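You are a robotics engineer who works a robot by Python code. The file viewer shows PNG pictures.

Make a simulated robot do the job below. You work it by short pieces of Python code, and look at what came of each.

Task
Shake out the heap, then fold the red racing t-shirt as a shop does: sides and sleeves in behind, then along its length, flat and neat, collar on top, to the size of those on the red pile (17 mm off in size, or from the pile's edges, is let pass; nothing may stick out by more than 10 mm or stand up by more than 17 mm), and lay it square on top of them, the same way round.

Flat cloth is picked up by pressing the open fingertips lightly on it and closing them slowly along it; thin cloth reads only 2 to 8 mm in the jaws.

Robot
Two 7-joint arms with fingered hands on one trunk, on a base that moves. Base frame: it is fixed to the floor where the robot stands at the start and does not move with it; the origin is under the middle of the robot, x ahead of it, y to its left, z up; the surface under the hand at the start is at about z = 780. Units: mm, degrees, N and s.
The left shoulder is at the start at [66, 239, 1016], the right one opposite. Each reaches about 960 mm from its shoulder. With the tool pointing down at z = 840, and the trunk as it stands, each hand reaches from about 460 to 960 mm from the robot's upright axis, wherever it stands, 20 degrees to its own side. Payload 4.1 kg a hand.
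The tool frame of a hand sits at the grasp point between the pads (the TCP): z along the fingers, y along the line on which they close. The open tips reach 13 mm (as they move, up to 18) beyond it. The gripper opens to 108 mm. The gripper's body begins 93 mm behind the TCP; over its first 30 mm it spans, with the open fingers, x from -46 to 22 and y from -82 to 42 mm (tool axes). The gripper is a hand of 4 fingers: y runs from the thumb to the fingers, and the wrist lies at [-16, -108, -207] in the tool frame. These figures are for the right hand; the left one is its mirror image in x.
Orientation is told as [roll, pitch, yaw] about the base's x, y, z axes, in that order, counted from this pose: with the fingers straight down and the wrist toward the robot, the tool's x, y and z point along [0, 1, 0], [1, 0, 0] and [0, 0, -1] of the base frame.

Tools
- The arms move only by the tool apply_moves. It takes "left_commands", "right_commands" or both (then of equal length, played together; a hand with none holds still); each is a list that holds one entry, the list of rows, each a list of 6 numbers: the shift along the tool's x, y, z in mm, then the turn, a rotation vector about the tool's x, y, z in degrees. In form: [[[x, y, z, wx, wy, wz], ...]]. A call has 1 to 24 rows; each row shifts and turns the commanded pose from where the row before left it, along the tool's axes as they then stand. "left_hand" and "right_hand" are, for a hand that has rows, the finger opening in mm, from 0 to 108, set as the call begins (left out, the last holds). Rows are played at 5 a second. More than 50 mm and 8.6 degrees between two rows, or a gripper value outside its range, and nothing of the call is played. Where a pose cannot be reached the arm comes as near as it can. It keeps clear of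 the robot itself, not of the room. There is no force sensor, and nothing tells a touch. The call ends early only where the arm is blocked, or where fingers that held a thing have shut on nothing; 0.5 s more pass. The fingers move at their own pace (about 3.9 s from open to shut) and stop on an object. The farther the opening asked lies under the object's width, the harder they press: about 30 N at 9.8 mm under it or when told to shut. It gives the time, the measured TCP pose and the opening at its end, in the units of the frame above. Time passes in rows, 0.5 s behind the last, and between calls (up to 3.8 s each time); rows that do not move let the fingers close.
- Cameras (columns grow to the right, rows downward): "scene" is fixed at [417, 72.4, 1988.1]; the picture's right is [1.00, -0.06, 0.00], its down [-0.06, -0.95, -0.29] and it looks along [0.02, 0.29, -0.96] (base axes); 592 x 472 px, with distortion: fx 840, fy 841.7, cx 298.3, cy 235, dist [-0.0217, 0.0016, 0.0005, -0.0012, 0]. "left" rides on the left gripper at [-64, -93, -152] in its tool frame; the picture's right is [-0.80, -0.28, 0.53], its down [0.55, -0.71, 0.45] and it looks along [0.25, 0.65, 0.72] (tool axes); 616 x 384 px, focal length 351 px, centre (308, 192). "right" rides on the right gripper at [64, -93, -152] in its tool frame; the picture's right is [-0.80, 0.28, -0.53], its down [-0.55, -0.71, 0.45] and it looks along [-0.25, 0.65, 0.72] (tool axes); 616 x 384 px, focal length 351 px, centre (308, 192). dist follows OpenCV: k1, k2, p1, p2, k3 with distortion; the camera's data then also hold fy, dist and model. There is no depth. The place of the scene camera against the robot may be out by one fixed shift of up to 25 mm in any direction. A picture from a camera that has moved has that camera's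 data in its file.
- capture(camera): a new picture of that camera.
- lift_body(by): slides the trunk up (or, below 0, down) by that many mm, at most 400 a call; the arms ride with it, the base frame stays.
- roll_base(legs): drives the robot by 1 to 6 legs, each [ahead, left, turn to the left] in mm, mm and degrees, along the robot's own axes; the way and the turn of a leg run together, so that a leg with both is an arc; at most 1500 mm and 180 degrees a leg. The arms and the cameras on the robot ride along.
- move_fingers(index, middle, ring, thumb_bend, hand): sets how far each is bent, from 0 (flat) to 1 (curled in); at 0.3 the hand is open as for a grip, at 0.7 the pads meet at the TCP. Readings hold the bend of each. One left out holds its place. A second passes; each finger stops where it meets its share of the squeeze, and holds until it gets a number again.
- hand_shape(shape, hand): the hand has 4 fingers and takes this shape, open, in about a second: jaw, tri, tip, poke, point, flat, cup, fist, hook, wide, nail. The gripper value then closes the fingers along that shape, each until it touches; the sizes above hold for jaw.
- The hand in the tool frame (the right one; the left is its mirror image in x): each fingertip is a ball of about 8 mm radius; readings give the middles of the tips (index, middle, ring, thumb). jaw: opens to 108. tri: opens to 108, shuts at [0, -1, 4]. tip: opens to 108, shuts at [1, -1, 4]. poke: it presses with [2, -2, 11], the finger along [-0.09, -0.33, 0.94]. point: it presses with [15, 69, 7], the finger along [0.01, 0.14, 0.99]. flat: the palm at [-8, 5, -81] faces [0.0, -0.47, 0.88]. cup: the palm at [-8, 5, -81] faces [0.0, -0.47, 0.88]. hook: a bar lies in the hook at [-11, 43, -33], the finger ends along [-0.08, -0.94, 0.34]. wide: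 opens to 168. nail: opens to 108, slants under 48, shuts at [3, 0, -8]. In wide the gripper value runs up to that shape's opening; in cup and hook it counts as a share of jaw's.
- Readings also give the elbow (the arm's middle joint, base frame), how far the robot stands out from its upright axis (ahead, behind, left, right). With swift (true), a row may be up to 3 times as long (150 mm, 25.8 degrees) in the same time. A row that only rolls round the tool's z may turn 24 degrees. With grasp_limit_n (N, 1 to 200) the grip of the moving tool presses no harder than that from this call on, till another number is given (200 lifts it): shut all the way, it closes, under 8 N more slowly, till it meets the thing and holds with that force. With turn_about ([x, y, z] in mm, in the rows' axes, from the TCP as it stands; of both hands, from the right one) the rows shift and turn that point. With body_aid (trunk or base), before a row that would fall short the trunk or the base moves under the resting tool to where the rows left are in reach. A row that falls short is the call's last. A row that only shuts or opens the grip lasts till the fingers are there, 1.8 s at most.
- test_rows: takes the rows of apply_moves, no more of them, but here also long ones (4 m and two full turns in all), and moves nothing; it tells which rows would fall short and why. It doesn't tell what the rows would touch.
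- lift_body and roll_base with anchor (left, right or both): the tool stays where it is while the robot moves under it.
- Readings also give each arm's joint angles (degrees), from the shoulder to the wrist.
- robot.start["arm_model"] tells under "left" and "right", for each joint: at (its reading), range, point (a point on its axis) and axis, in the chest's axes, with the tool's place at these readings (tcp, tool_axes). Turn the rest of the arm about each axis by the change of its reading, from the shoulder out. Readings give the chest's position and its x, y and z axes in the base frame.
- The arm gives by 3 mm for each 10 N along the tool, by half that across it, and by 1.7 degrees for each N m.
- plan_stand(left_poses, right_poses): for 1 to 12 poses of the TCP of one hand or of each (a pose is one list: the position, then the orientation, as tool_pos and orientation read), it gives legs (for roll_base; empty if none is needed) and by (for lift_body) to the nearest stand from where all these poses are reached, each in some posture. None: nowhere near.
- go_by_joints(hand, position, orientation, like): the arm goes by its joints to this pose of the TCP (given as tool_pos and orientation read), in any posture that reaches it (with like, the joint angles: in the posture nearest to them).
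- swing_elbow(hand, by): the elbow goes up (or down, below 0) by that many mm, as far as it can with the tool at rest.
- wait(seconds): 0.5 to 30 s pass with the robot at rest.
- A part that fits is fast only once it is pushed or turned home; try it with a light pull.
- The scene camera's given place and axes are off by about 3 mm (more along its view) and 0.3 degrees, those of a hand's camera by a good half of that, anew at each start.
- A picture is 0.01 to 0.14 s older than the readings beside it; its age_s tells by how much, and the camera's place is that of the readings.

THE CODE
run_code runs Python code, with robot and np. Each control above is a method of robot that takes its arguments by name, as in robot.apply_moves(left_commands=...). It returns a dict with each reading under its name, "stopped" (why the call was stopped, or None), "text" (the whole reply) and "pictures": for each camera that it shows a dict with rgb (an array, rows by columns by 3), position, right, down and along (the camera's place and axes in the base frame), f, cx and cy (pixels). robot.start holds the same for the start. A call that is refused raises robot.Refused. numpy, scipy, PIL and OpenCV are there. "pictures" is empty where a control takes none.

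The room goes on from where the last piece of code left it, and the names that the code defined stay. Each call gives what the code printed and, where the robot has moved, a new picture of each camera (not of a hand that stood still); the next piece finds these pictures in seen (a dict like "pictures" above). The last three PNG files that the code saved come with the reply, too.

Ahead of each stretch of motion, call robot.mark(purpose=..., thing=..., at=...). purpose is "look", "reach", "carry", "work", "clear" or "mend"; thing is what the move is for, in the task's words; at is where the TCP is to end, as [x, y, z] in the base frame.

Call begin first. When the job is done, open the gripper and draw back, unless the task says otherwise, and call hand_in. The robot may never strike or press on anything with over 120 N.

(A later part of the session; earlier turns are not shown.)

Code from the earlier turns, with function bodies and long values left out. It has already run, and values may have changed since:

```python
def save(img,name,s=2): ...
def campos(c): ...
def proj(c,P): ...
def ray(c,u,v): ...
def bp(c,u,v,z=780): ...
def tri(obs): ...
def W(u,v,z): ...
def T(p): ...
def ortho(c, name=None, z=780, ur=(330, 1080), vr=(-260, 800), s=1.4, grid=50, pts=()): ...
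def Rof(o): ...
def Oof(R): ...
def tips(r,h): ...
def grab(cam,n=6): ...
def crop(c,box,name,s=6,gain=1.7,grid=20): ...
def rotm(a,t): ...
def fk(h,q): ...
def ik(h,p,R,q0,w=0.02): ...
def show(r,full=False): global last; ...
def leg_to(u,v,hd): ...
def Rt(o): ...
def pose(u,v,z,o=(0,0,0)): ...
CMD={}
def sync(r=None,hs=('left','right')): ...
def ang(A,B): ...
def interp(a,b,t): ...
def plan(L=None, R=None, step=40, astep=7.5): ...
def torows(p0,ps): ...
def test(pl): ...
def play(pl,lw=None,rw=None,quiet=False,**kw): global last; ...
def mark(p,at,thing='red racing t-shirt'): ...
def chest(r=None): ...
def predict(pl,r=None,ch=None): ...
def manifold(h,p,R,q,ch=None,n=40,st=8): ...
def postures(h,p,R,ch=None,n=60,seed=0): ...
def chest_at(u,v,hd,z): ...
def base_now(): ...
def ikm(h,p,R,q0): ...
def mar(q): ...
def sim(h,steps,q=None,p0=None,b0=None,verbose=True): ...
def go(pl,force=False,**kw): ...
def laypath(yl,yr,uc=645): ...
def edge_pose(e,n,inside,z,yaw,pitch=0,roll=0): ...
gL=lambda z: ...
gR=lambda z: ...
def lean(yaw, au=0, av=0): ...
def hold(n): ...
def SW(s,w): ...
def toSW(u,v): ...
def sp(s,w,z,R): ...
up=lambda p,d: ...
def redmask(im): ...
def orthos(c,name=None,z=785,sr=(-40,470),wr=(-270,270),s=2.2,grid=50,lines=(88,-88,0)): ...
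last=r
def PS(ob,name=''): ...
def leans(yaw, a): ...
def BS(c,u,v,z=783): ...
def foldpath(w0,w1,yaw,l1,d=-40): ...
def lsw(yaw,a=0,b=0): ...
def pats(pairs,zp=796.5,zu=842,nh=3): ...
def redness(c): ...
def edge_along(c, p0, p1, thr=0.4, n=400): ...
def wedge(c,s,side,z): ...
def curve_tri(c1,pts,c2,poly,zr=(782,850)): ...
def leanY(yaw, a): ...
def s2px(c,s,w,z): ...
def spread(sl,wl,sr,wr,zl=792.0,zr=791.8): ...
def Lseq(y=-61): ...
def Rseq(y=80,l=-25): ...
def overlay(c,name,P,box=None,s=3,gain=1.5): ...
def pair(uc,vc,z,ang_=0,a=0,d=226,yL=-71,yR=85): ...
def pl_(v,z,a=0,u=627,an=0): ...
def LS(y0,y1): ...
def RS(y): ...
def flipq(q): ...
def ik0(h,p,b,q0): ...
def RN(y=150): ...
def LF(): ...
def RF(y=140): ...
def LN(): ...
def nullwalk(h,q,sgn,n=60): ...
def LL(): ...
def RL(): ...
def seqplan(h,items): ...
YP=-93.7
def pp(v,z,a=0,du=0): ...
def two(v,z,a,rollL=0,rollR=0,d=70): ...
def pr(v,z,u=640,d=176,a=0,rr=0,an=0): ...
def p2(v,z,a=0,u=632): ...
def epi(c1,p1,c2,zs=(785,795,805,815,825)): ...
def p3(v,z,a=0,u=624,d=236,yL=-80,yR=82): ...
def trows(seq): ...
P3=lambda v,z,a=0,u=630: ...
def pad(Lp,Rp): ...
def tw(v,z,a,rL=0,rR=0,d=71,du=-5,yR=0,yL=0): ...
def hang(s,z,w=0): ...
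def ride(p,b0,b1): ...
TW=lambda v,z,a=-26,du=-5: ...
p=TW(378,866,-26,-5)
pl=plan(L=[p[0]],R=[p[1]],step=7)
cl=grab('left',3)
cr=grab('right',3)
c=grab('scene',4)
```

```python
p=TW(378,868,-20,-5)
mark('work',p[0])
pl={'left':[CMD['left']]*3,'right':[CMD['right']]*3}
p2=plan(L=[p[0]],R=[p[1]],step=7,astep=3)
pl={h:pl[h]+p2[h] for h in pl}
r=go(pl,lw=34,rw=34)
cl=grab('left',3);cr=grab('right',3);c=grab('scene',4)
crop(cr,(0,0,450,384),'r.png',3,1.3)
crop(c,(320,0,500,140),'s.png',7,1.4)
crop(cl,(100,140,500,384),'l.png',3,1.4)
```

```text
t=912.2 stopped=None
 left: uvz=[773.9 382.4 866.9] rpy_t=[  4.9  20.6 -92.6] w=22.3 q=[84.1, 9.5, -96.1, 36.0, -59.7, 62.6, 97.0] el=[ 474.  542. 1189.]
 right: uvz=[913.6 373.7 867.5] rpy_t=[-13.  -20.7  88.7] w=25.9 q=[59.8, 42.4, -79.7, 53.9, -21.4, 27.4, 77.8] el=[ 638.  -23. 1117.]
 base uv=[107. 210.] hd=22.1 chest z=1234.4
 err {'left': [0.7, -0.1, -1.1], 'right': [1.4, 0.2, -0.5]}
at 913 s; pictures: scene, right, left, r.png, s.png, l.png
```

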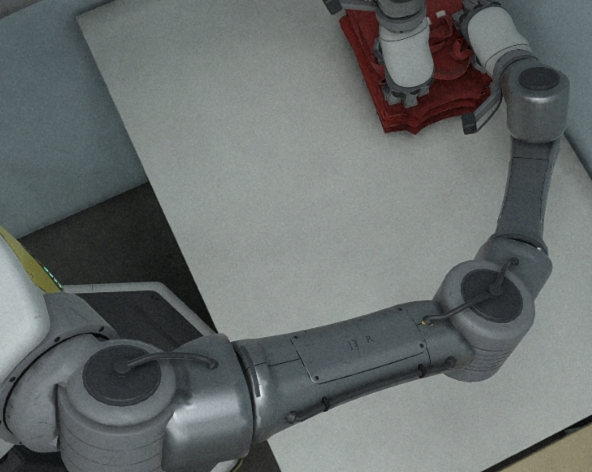

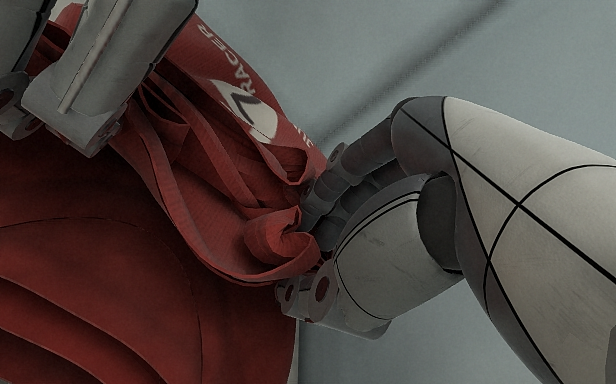

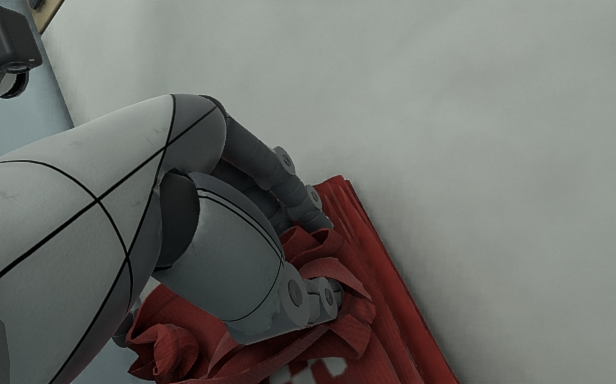

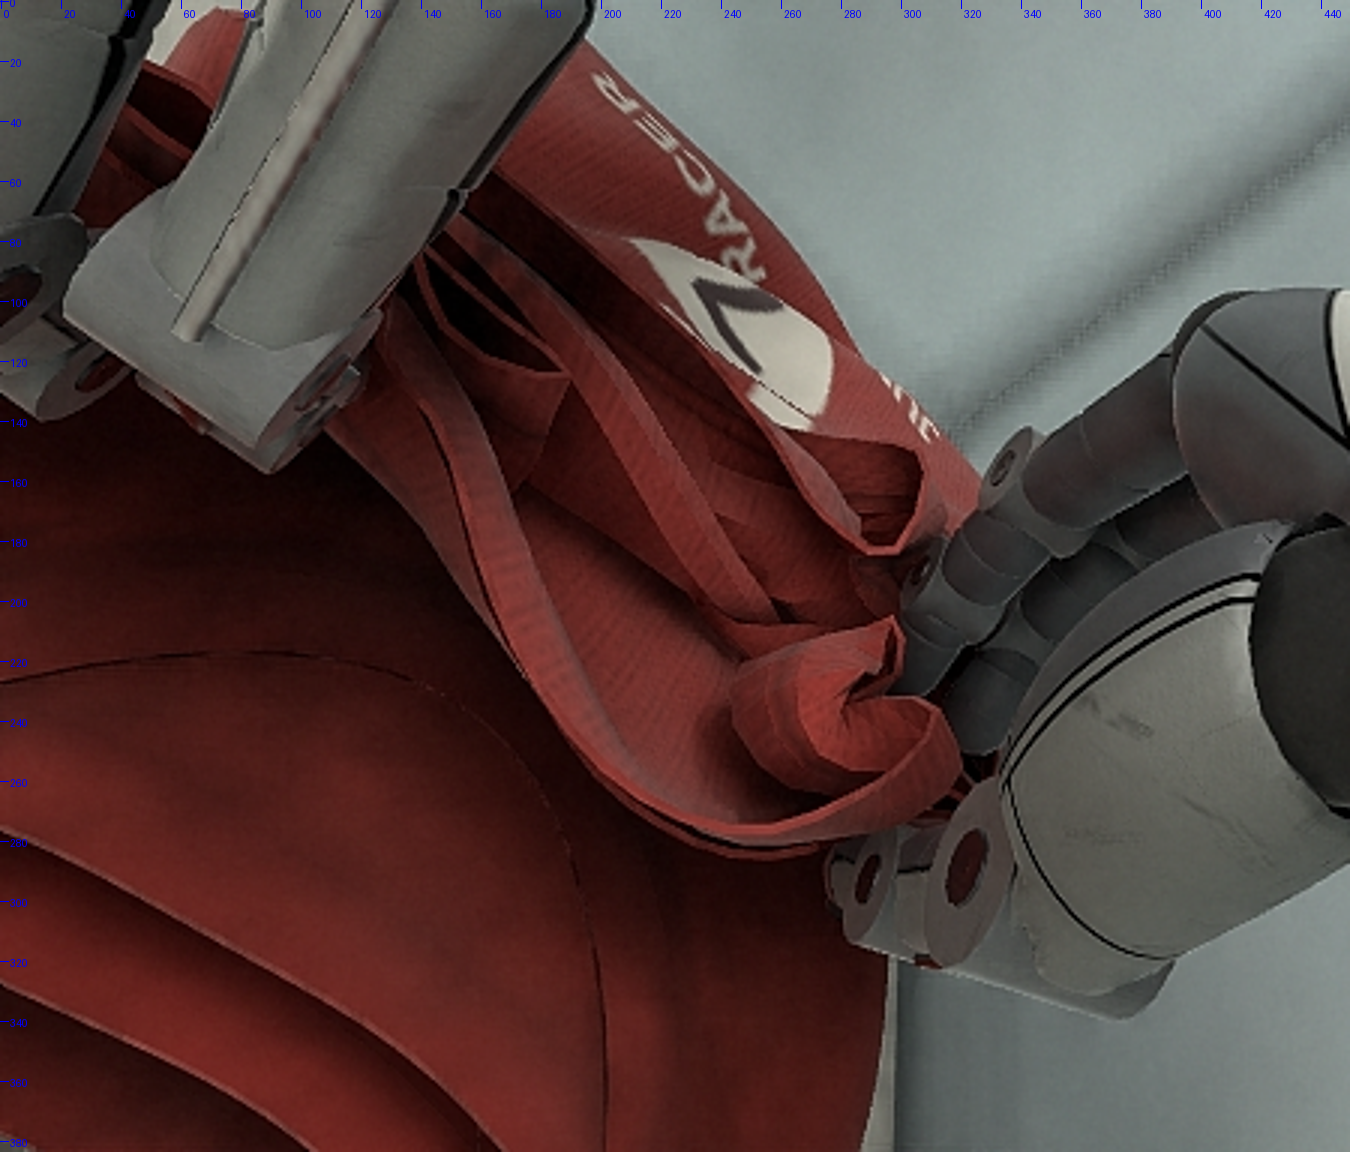

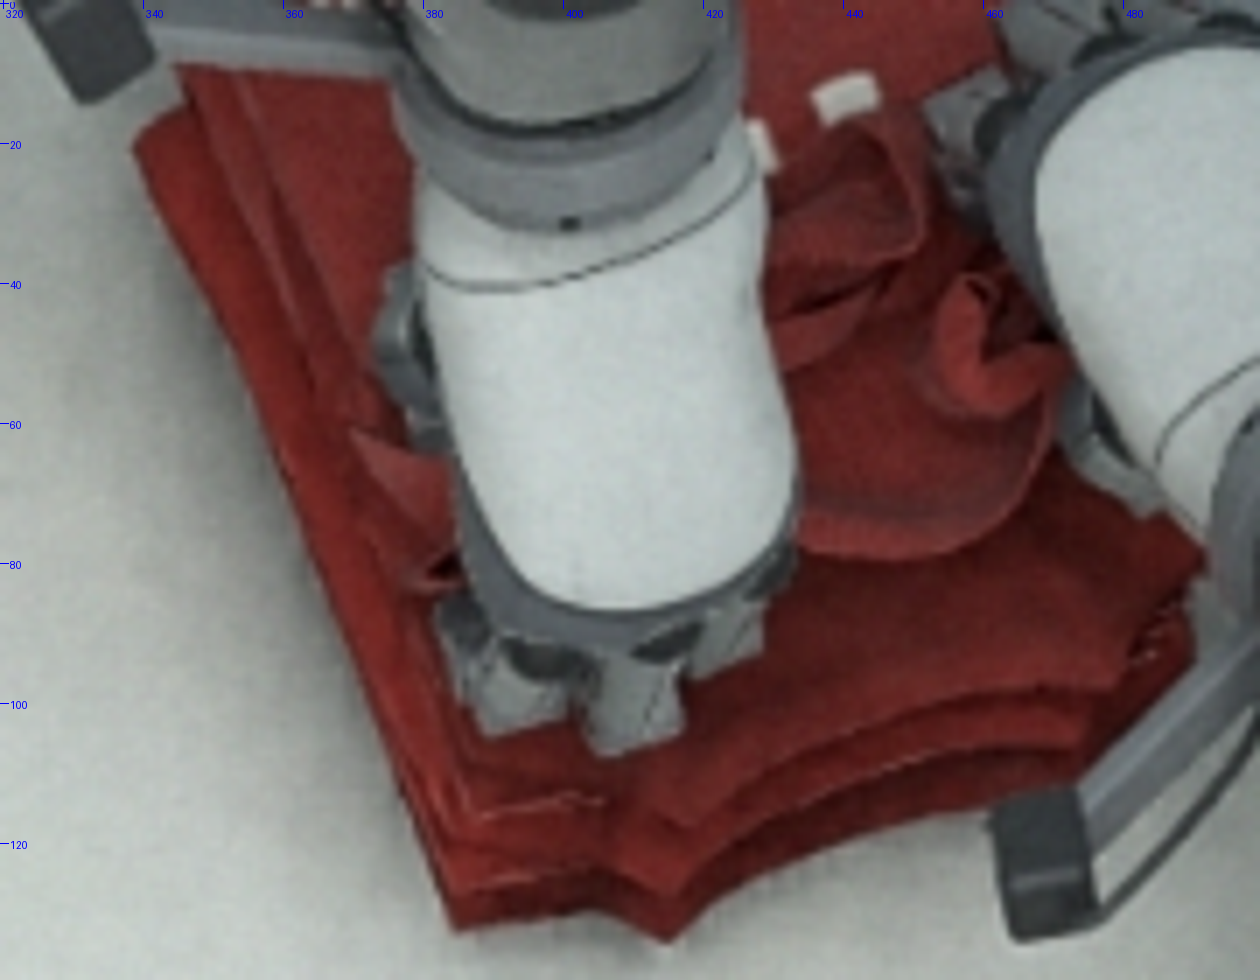

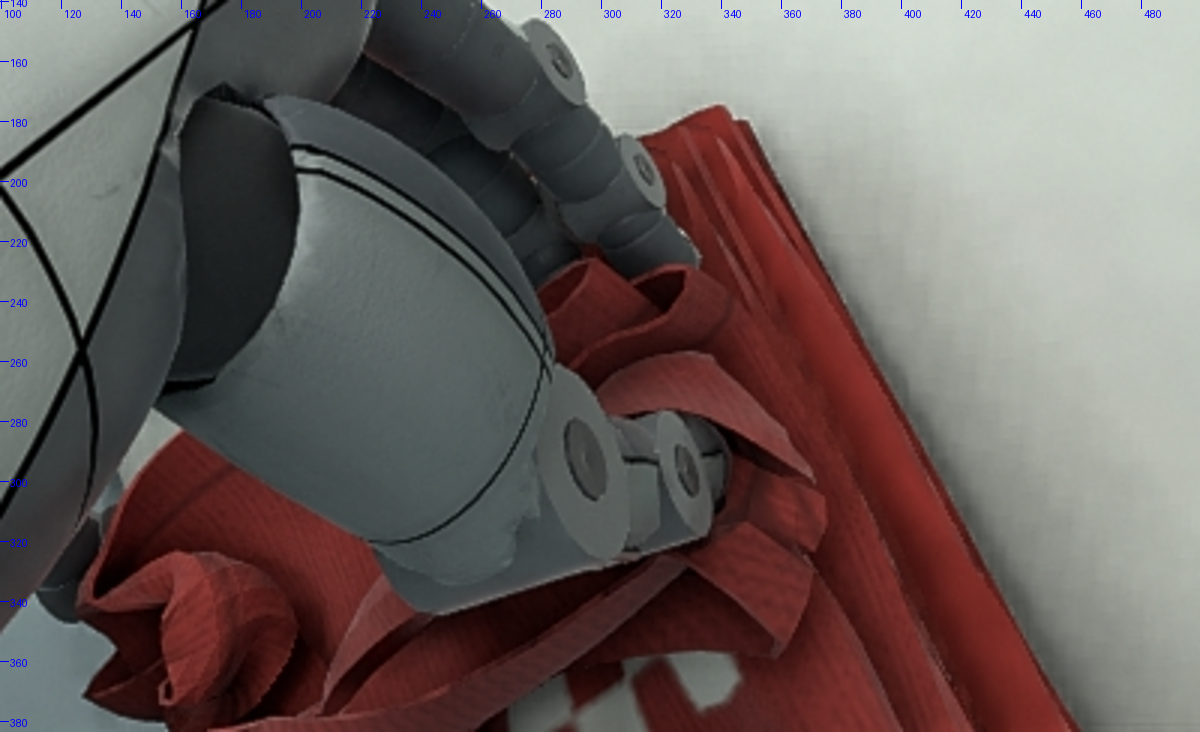

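```python
br=[tw(374,866,-6,-4,-10,d=69.5,du=-4),tw(355,864,4,-2,-6,d=69.5,du=-3),tw(330,863,7,-2,-4,d=69.5,du=-3),tw(288,862,7,-2,-4,d=69.5,du=-3)]
for i,h in enumerate(('left','right')): sim(h,[(p[i],None) for p in br])
trows(br)
```

```text
l [774. 378. 866.] q [ 78.   8. -89.  25. -50.  68.  83.] el [ 465.  538. 1152.] vmax 538 marg 23 err 0.0
  l [774. 359. 864.] q [ 75.   2. -85.  12. -43.  75.  74.] el [ 463.  504. 1129.] vmax 504 marg 10 err 0.0
  l [772. 334. 863.] q [ 75.   1. -84.  12. -41.  75.  73.] el [ 462.  494. 1123.] vmax 494 marg 10 err 0.0
  l [769. 292. 862.] q [ 75.  -2. -84.  14. -42.  71.  77.] el [ 463.  478. 1123.] vmax 478 marg 12 err 0.0
  r [913. 370. 866.] q [ 71.  39. -97.  46. -26.  33.  95.] el [ 653.   25. 1166.] vmax 25 marg 44 err 0.0
  r [913. 351. 864.] q [  76.   36. -106.   39.  -29.   41.  104.] el [ 656.   54. 1187.] vmax 54 marg 37 err 0.0
  r [911. 326. 863.] q [  77.   37. -108.   39.  -30.   44.  106.] el [ 657.   47. 1193.] vmax 47 marg 37 err 0.0
  r [908. 284. 862.] q [  76.   43. -108.   46.  -31.   42.  105.] el [ 659.    7. 1203.] vmax 7 marg 39 err 0.0
every row is in reach
left fingertips at the last pose, as now bent (base frame): [[602.0, 539.0, 859.0], [620.0, 545.0, 860.0], [636.0, 556.0, 863.0], [600.0, 578.0, 856.0]]
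right fingertips at the last pose, as now bent (base frame): [[722.0, 626.0, 853.0], [740.0, 630.0, 856.0], [756.0, 633.0, 862.0], [742.0, 589.0, 861.0]]
at 913 s; pictures: scene
```

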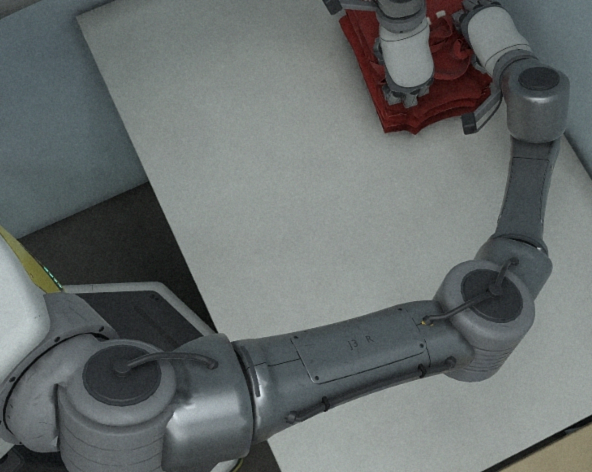

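```python
def tw2(v,zL,zR,aL,aR,rL,rR,du=-3,d=69.5): return tw(v,zL,aL,rL,0,d=d,du=du)[0],tw(v,zR,aR,0,rR,d=d,du=du)[1]
br=[tw2(374,866,867,-8,-8,-6,-10,-4),tw2(355,863,865,0,3,-6,-6),tw2(325,862,865,1,5,-6,-4)]
mark('work',br[-1][0])
pl=plan(L=[p[0] for p in br],R=[p[1] for p in br],step=9,astep=5)
print(len(pl['left']))
r=go(pl)
cl=grab('left',3);cr=grab('right',3);c=grab('scene',4)
crop(cr,(0,0,450,384),'r.png',3,1.3)
crop(c,(320,0,520,160),'s.png',6,1.4)
crop(cl,(100,140,500,384),'l.png',3,1.4)
```

```text
10
t=915.1 stopped=None
 left: uvz=[772.9 329.4 861.3] rpy_t=[  6.   -0.4 -93.6] w=37.1 q=[75.9, 8.9, -85.4, 33.3, -49.5, 62.1, 84.1] el=[ 461.  548. 1140.]
 right: uvz=[912.6 321.1 865.4] rpy_t=[-4.2  4.4 86.2] w=26.3 q=[77.2, 40.9, -107.4, 45.2, -28.9, 41.1, 104.9] el=[ 662.   26. 1203.]
 base uv=[107. 210.] hd=22.1 chest z=1234.4
 err {'left': [1.1, -0.1, -0.7], 'right': [1.8, 0.6, 0.4]}
at 921 s; pictures: scene, right, left, r.png, s.png, l.png
```

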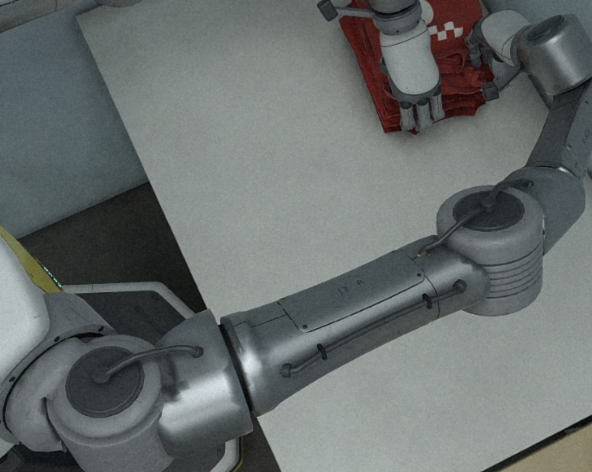

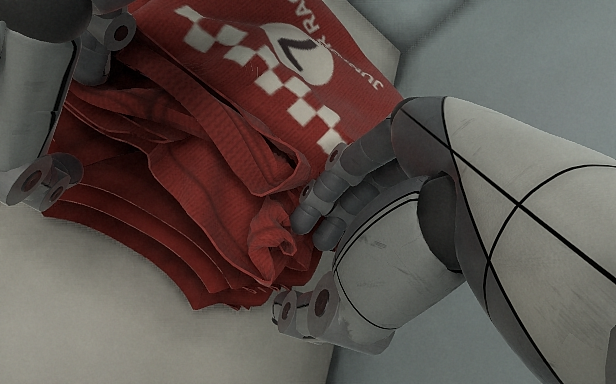

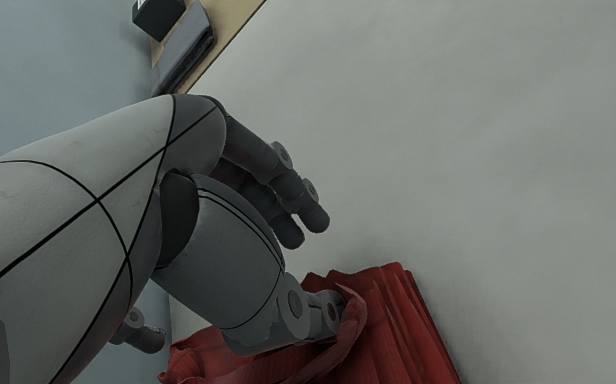

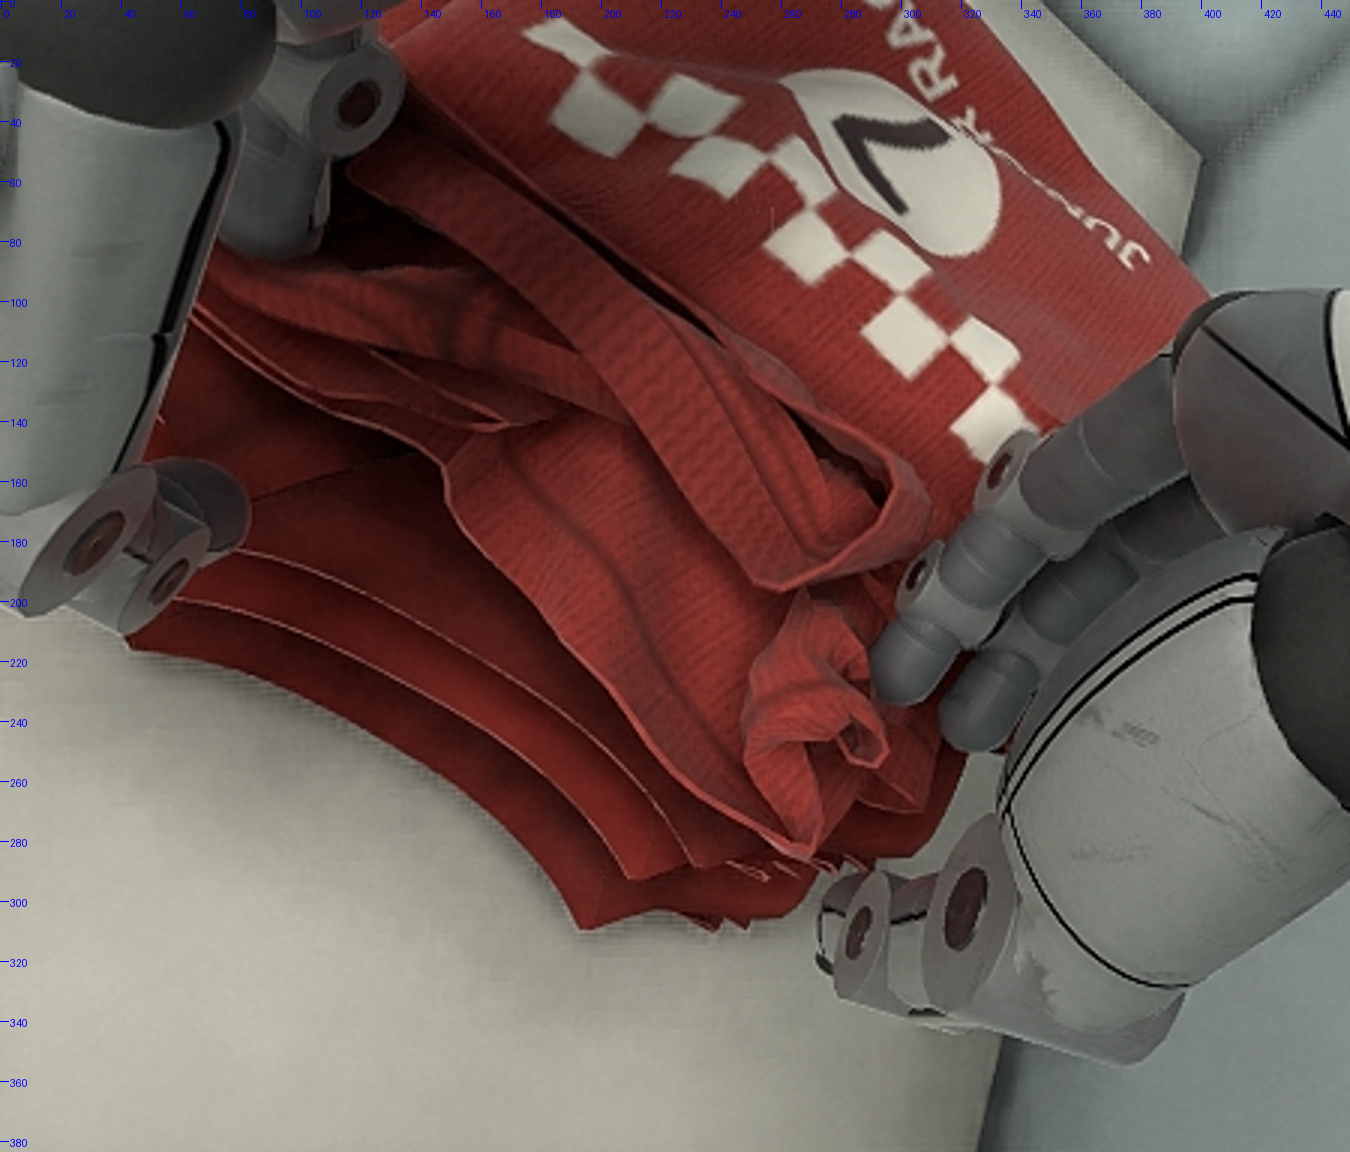

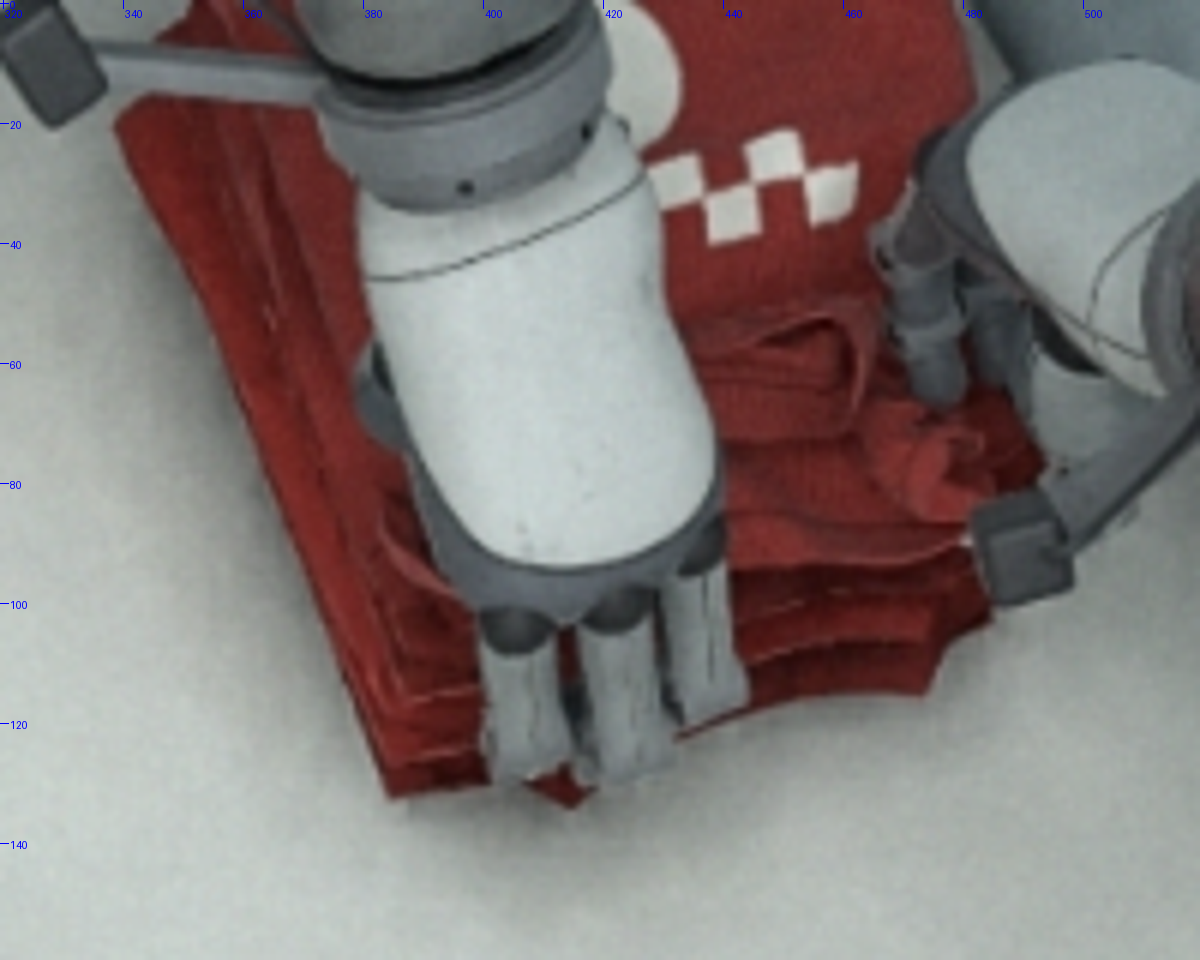

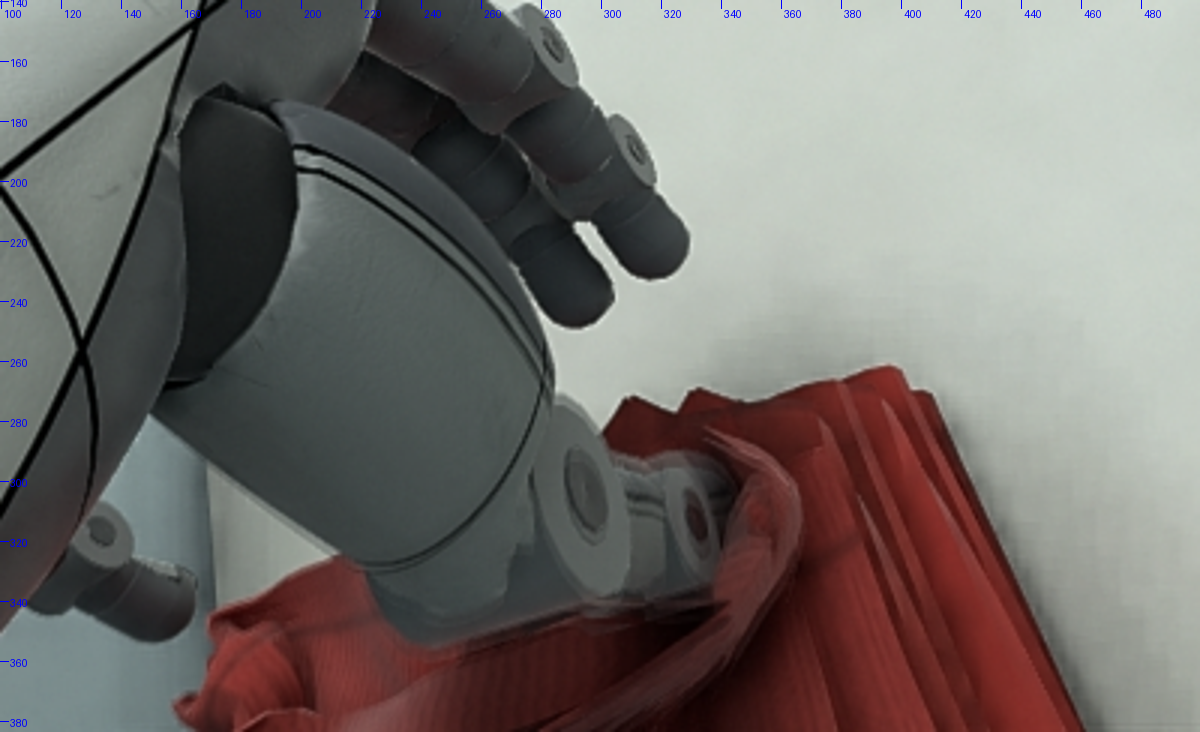

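```python
cl=grab('left',3);cr=grab('right',3);c=grab('scene',4)
ortho(c,'os.png',z=855,ur=(700,1000),vr=(260,600),s=3.4,grid=20)
ortho(cr,'or.png',z=855,ur=(700,1000),vr=(260,600),s=3.4,grid=20)
crop(cl,(100,140,500,384),'l.png',3,1.6)
print(tips(last,'left'),tips(last,'right'))
```

```text
[[592.56511046 569.36226176 856.83672307]
 [611.66630087 574.89014443 859.13172593]
 [627.08457647 579.73321672 863.24529231]
 [586.09907547 623.39157488 857.81330651]] [[710.66113347 663.12661079 857.96188654]
 [729.01084996 664.92302749 860.40131103]
 [744.94903448 666.98796443 865.51700353]
 [730.7341285  624.98520294 863.46896181]]
at 921 s; pictures: os.png, or.png, l.png
```

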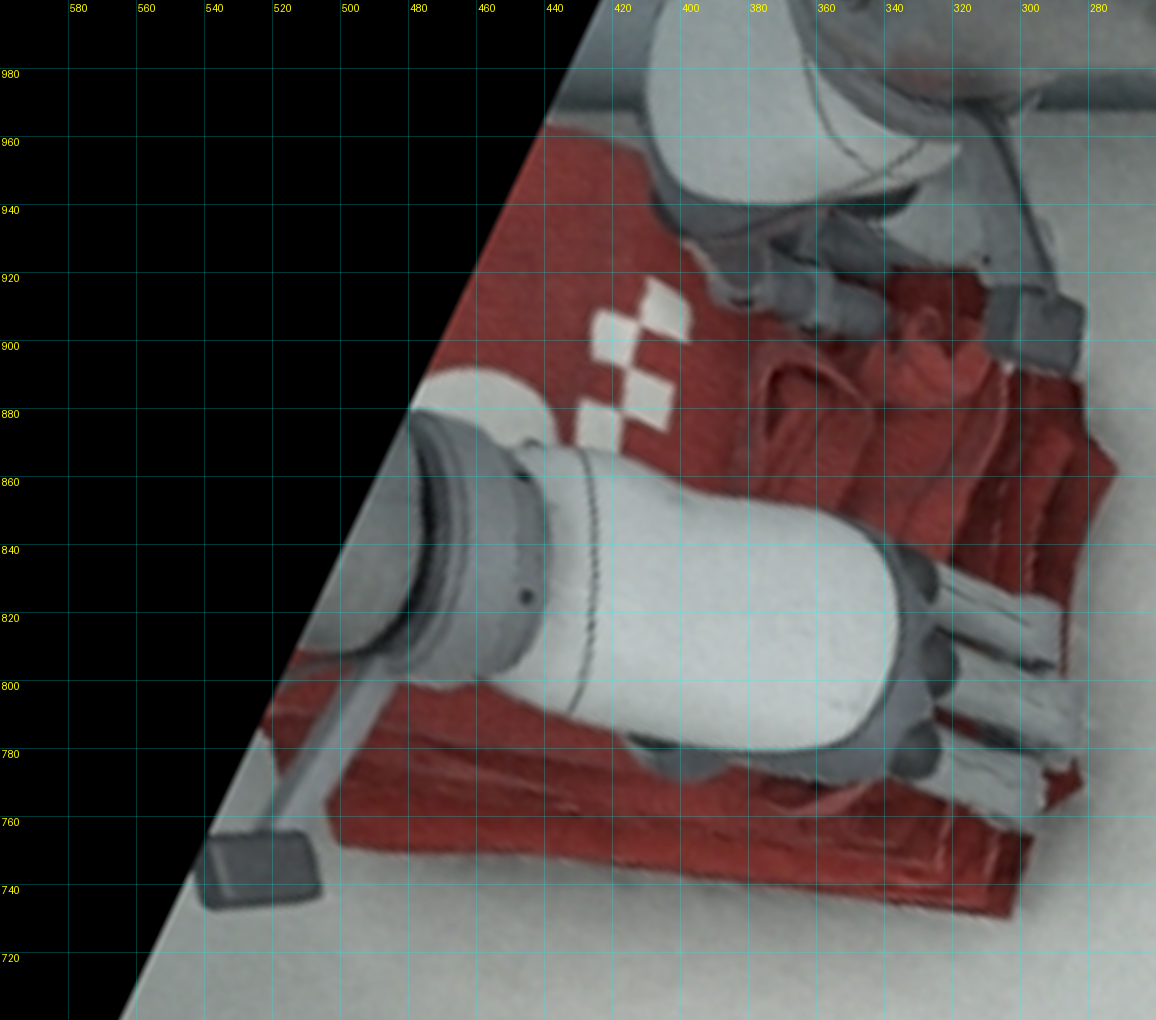

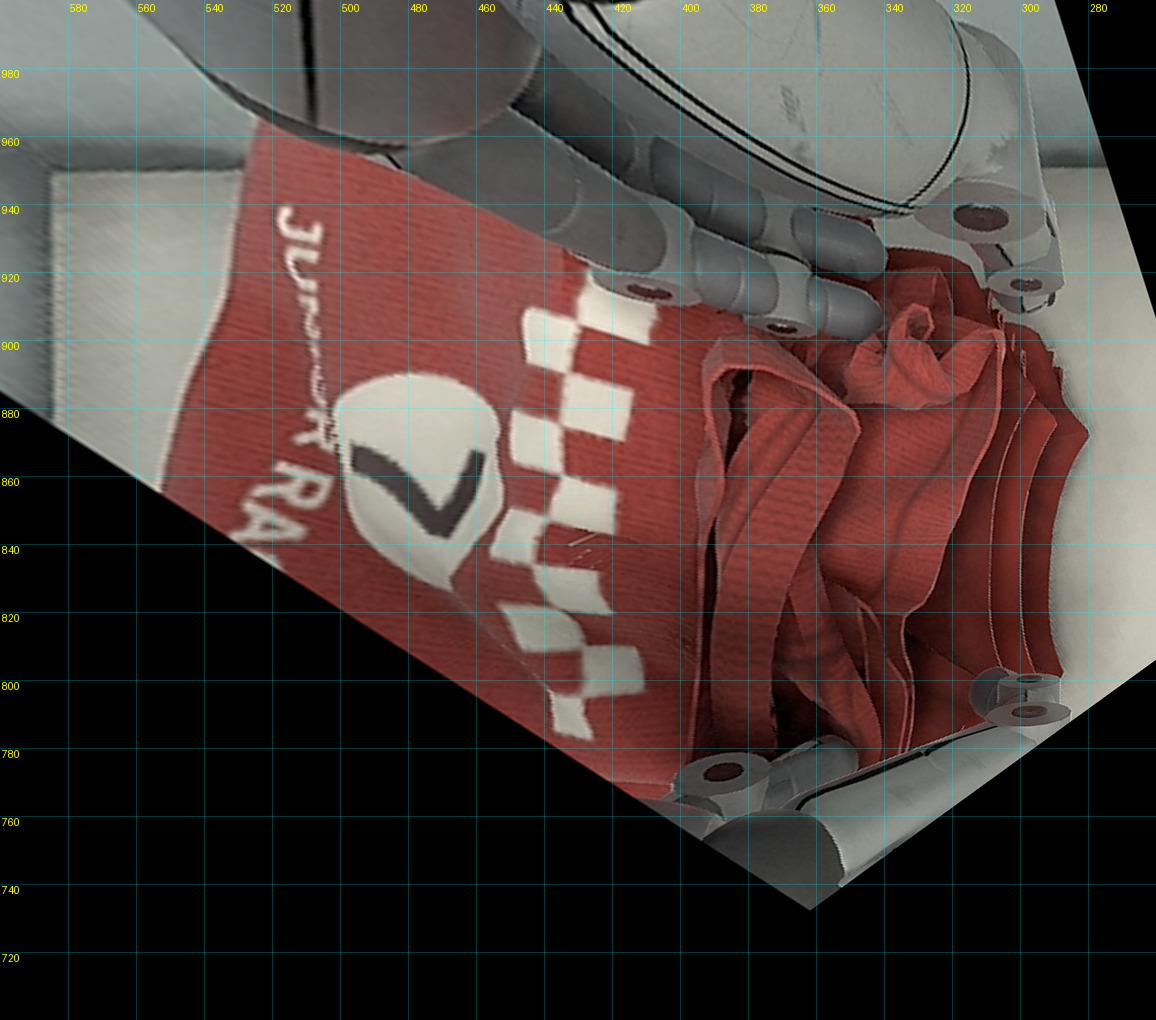

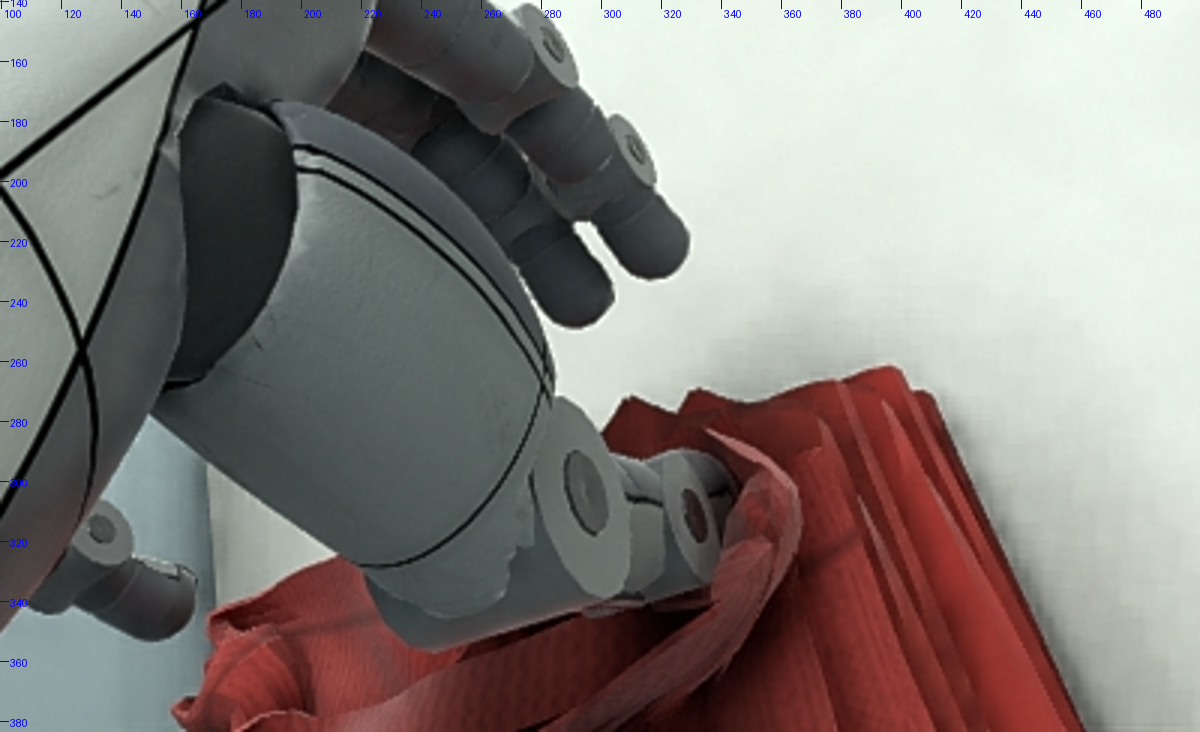

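```python
Lw=[pose(772,322,885,lean(YP,-6,-2)),pose(774,335,925,lean(YP,-6,-8)),pose(790,440,935,lean(YP,-8,-14))]
Rw=[pose(913,320,888,lean(YP+180,-4,4)),pose(912,325,920,lean(YP+180,-4,2)),pose(905,345,930,lean(YP+180,-4,0))]
sim('left',[(p,None) for p in Lw]);sim('right',[(p,None) for p in Rw])
mark('reach',Lw[-1])
pl=plan(L=Lw,R=Rw,step=[12,20,30])
r=go(pl)
cl=grab('left',3);cr=grab('right',3);c=grab('scene',4)
crop(cr,(0,0,450,384),'r.png',3,1.3)
crop(c,(320,0,520,160),'s.png',6,1.4)
crop(cl,(100,60,550,384),'l.png',3,1.4)
```

```text
l [772. 322. 885.] q [ 79.   8. -86.  32. -50.  63.  87.] el [ 467.  537. 1158.] vmax 537 marg 30 err 0.0
  l [774. 335. 925.] q [ 84.  10. -89.  36. -53.  65.  93.] el [ 473.  544. 1197.] vmax 544 marg 33 err 0.0
  l [790. 440. 935.] q [ 85.  16. -90.  34. -55.  68.  87.] el [ 465.  581. 1211.] vmax 581 marg 32 err 0.0
  r [913. 320. 888.] q [  78.   41. -107.   44.  -28.   43.  105.] el [ 660.   27. 1209.] vmax 27 marg 40 err 0.0
  r [912. 325. 920.] q [  80.   43. -106.   47.  -28.   43.  106.] el [ 661.   17. 1228.] vmax 17 marg 41 err 0.0
  r [905. 345. 930.] q [  81.   43. -105.   49.  -28.   42.  107.] el [ 661.   20. 1231.] vmax 20 marg 42 err 0.0
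t=923.6 stopped=None
 left: uvz=[790.6 440.6 934.7] rpy_t=[  7.2  14.3 -92.9] w=33.5 q=[85.2, 18.2, -90.1, 38.0, -55.5, 67.3, 89.1] el=[ 463.  594. 1216.]
 right: uvz=[906.8 344.8 929.9] rpy_t=[-4.1 -0.2 86.3] w=32.0 q=[81.5, 44.9, -105.1, 52.3, -29.2, 40.2, 108.2] el=[ 665.   12. 1239.]
 base uv=[107. 210.] hd=22.1 chest z=1234.4
 err {'left': [0.6, 0.6, -0.3], 'right': [1.8, -0.2, -0.1]}
at 924 s; pictures: scene, right, left, r.png, s.png, l.png
```

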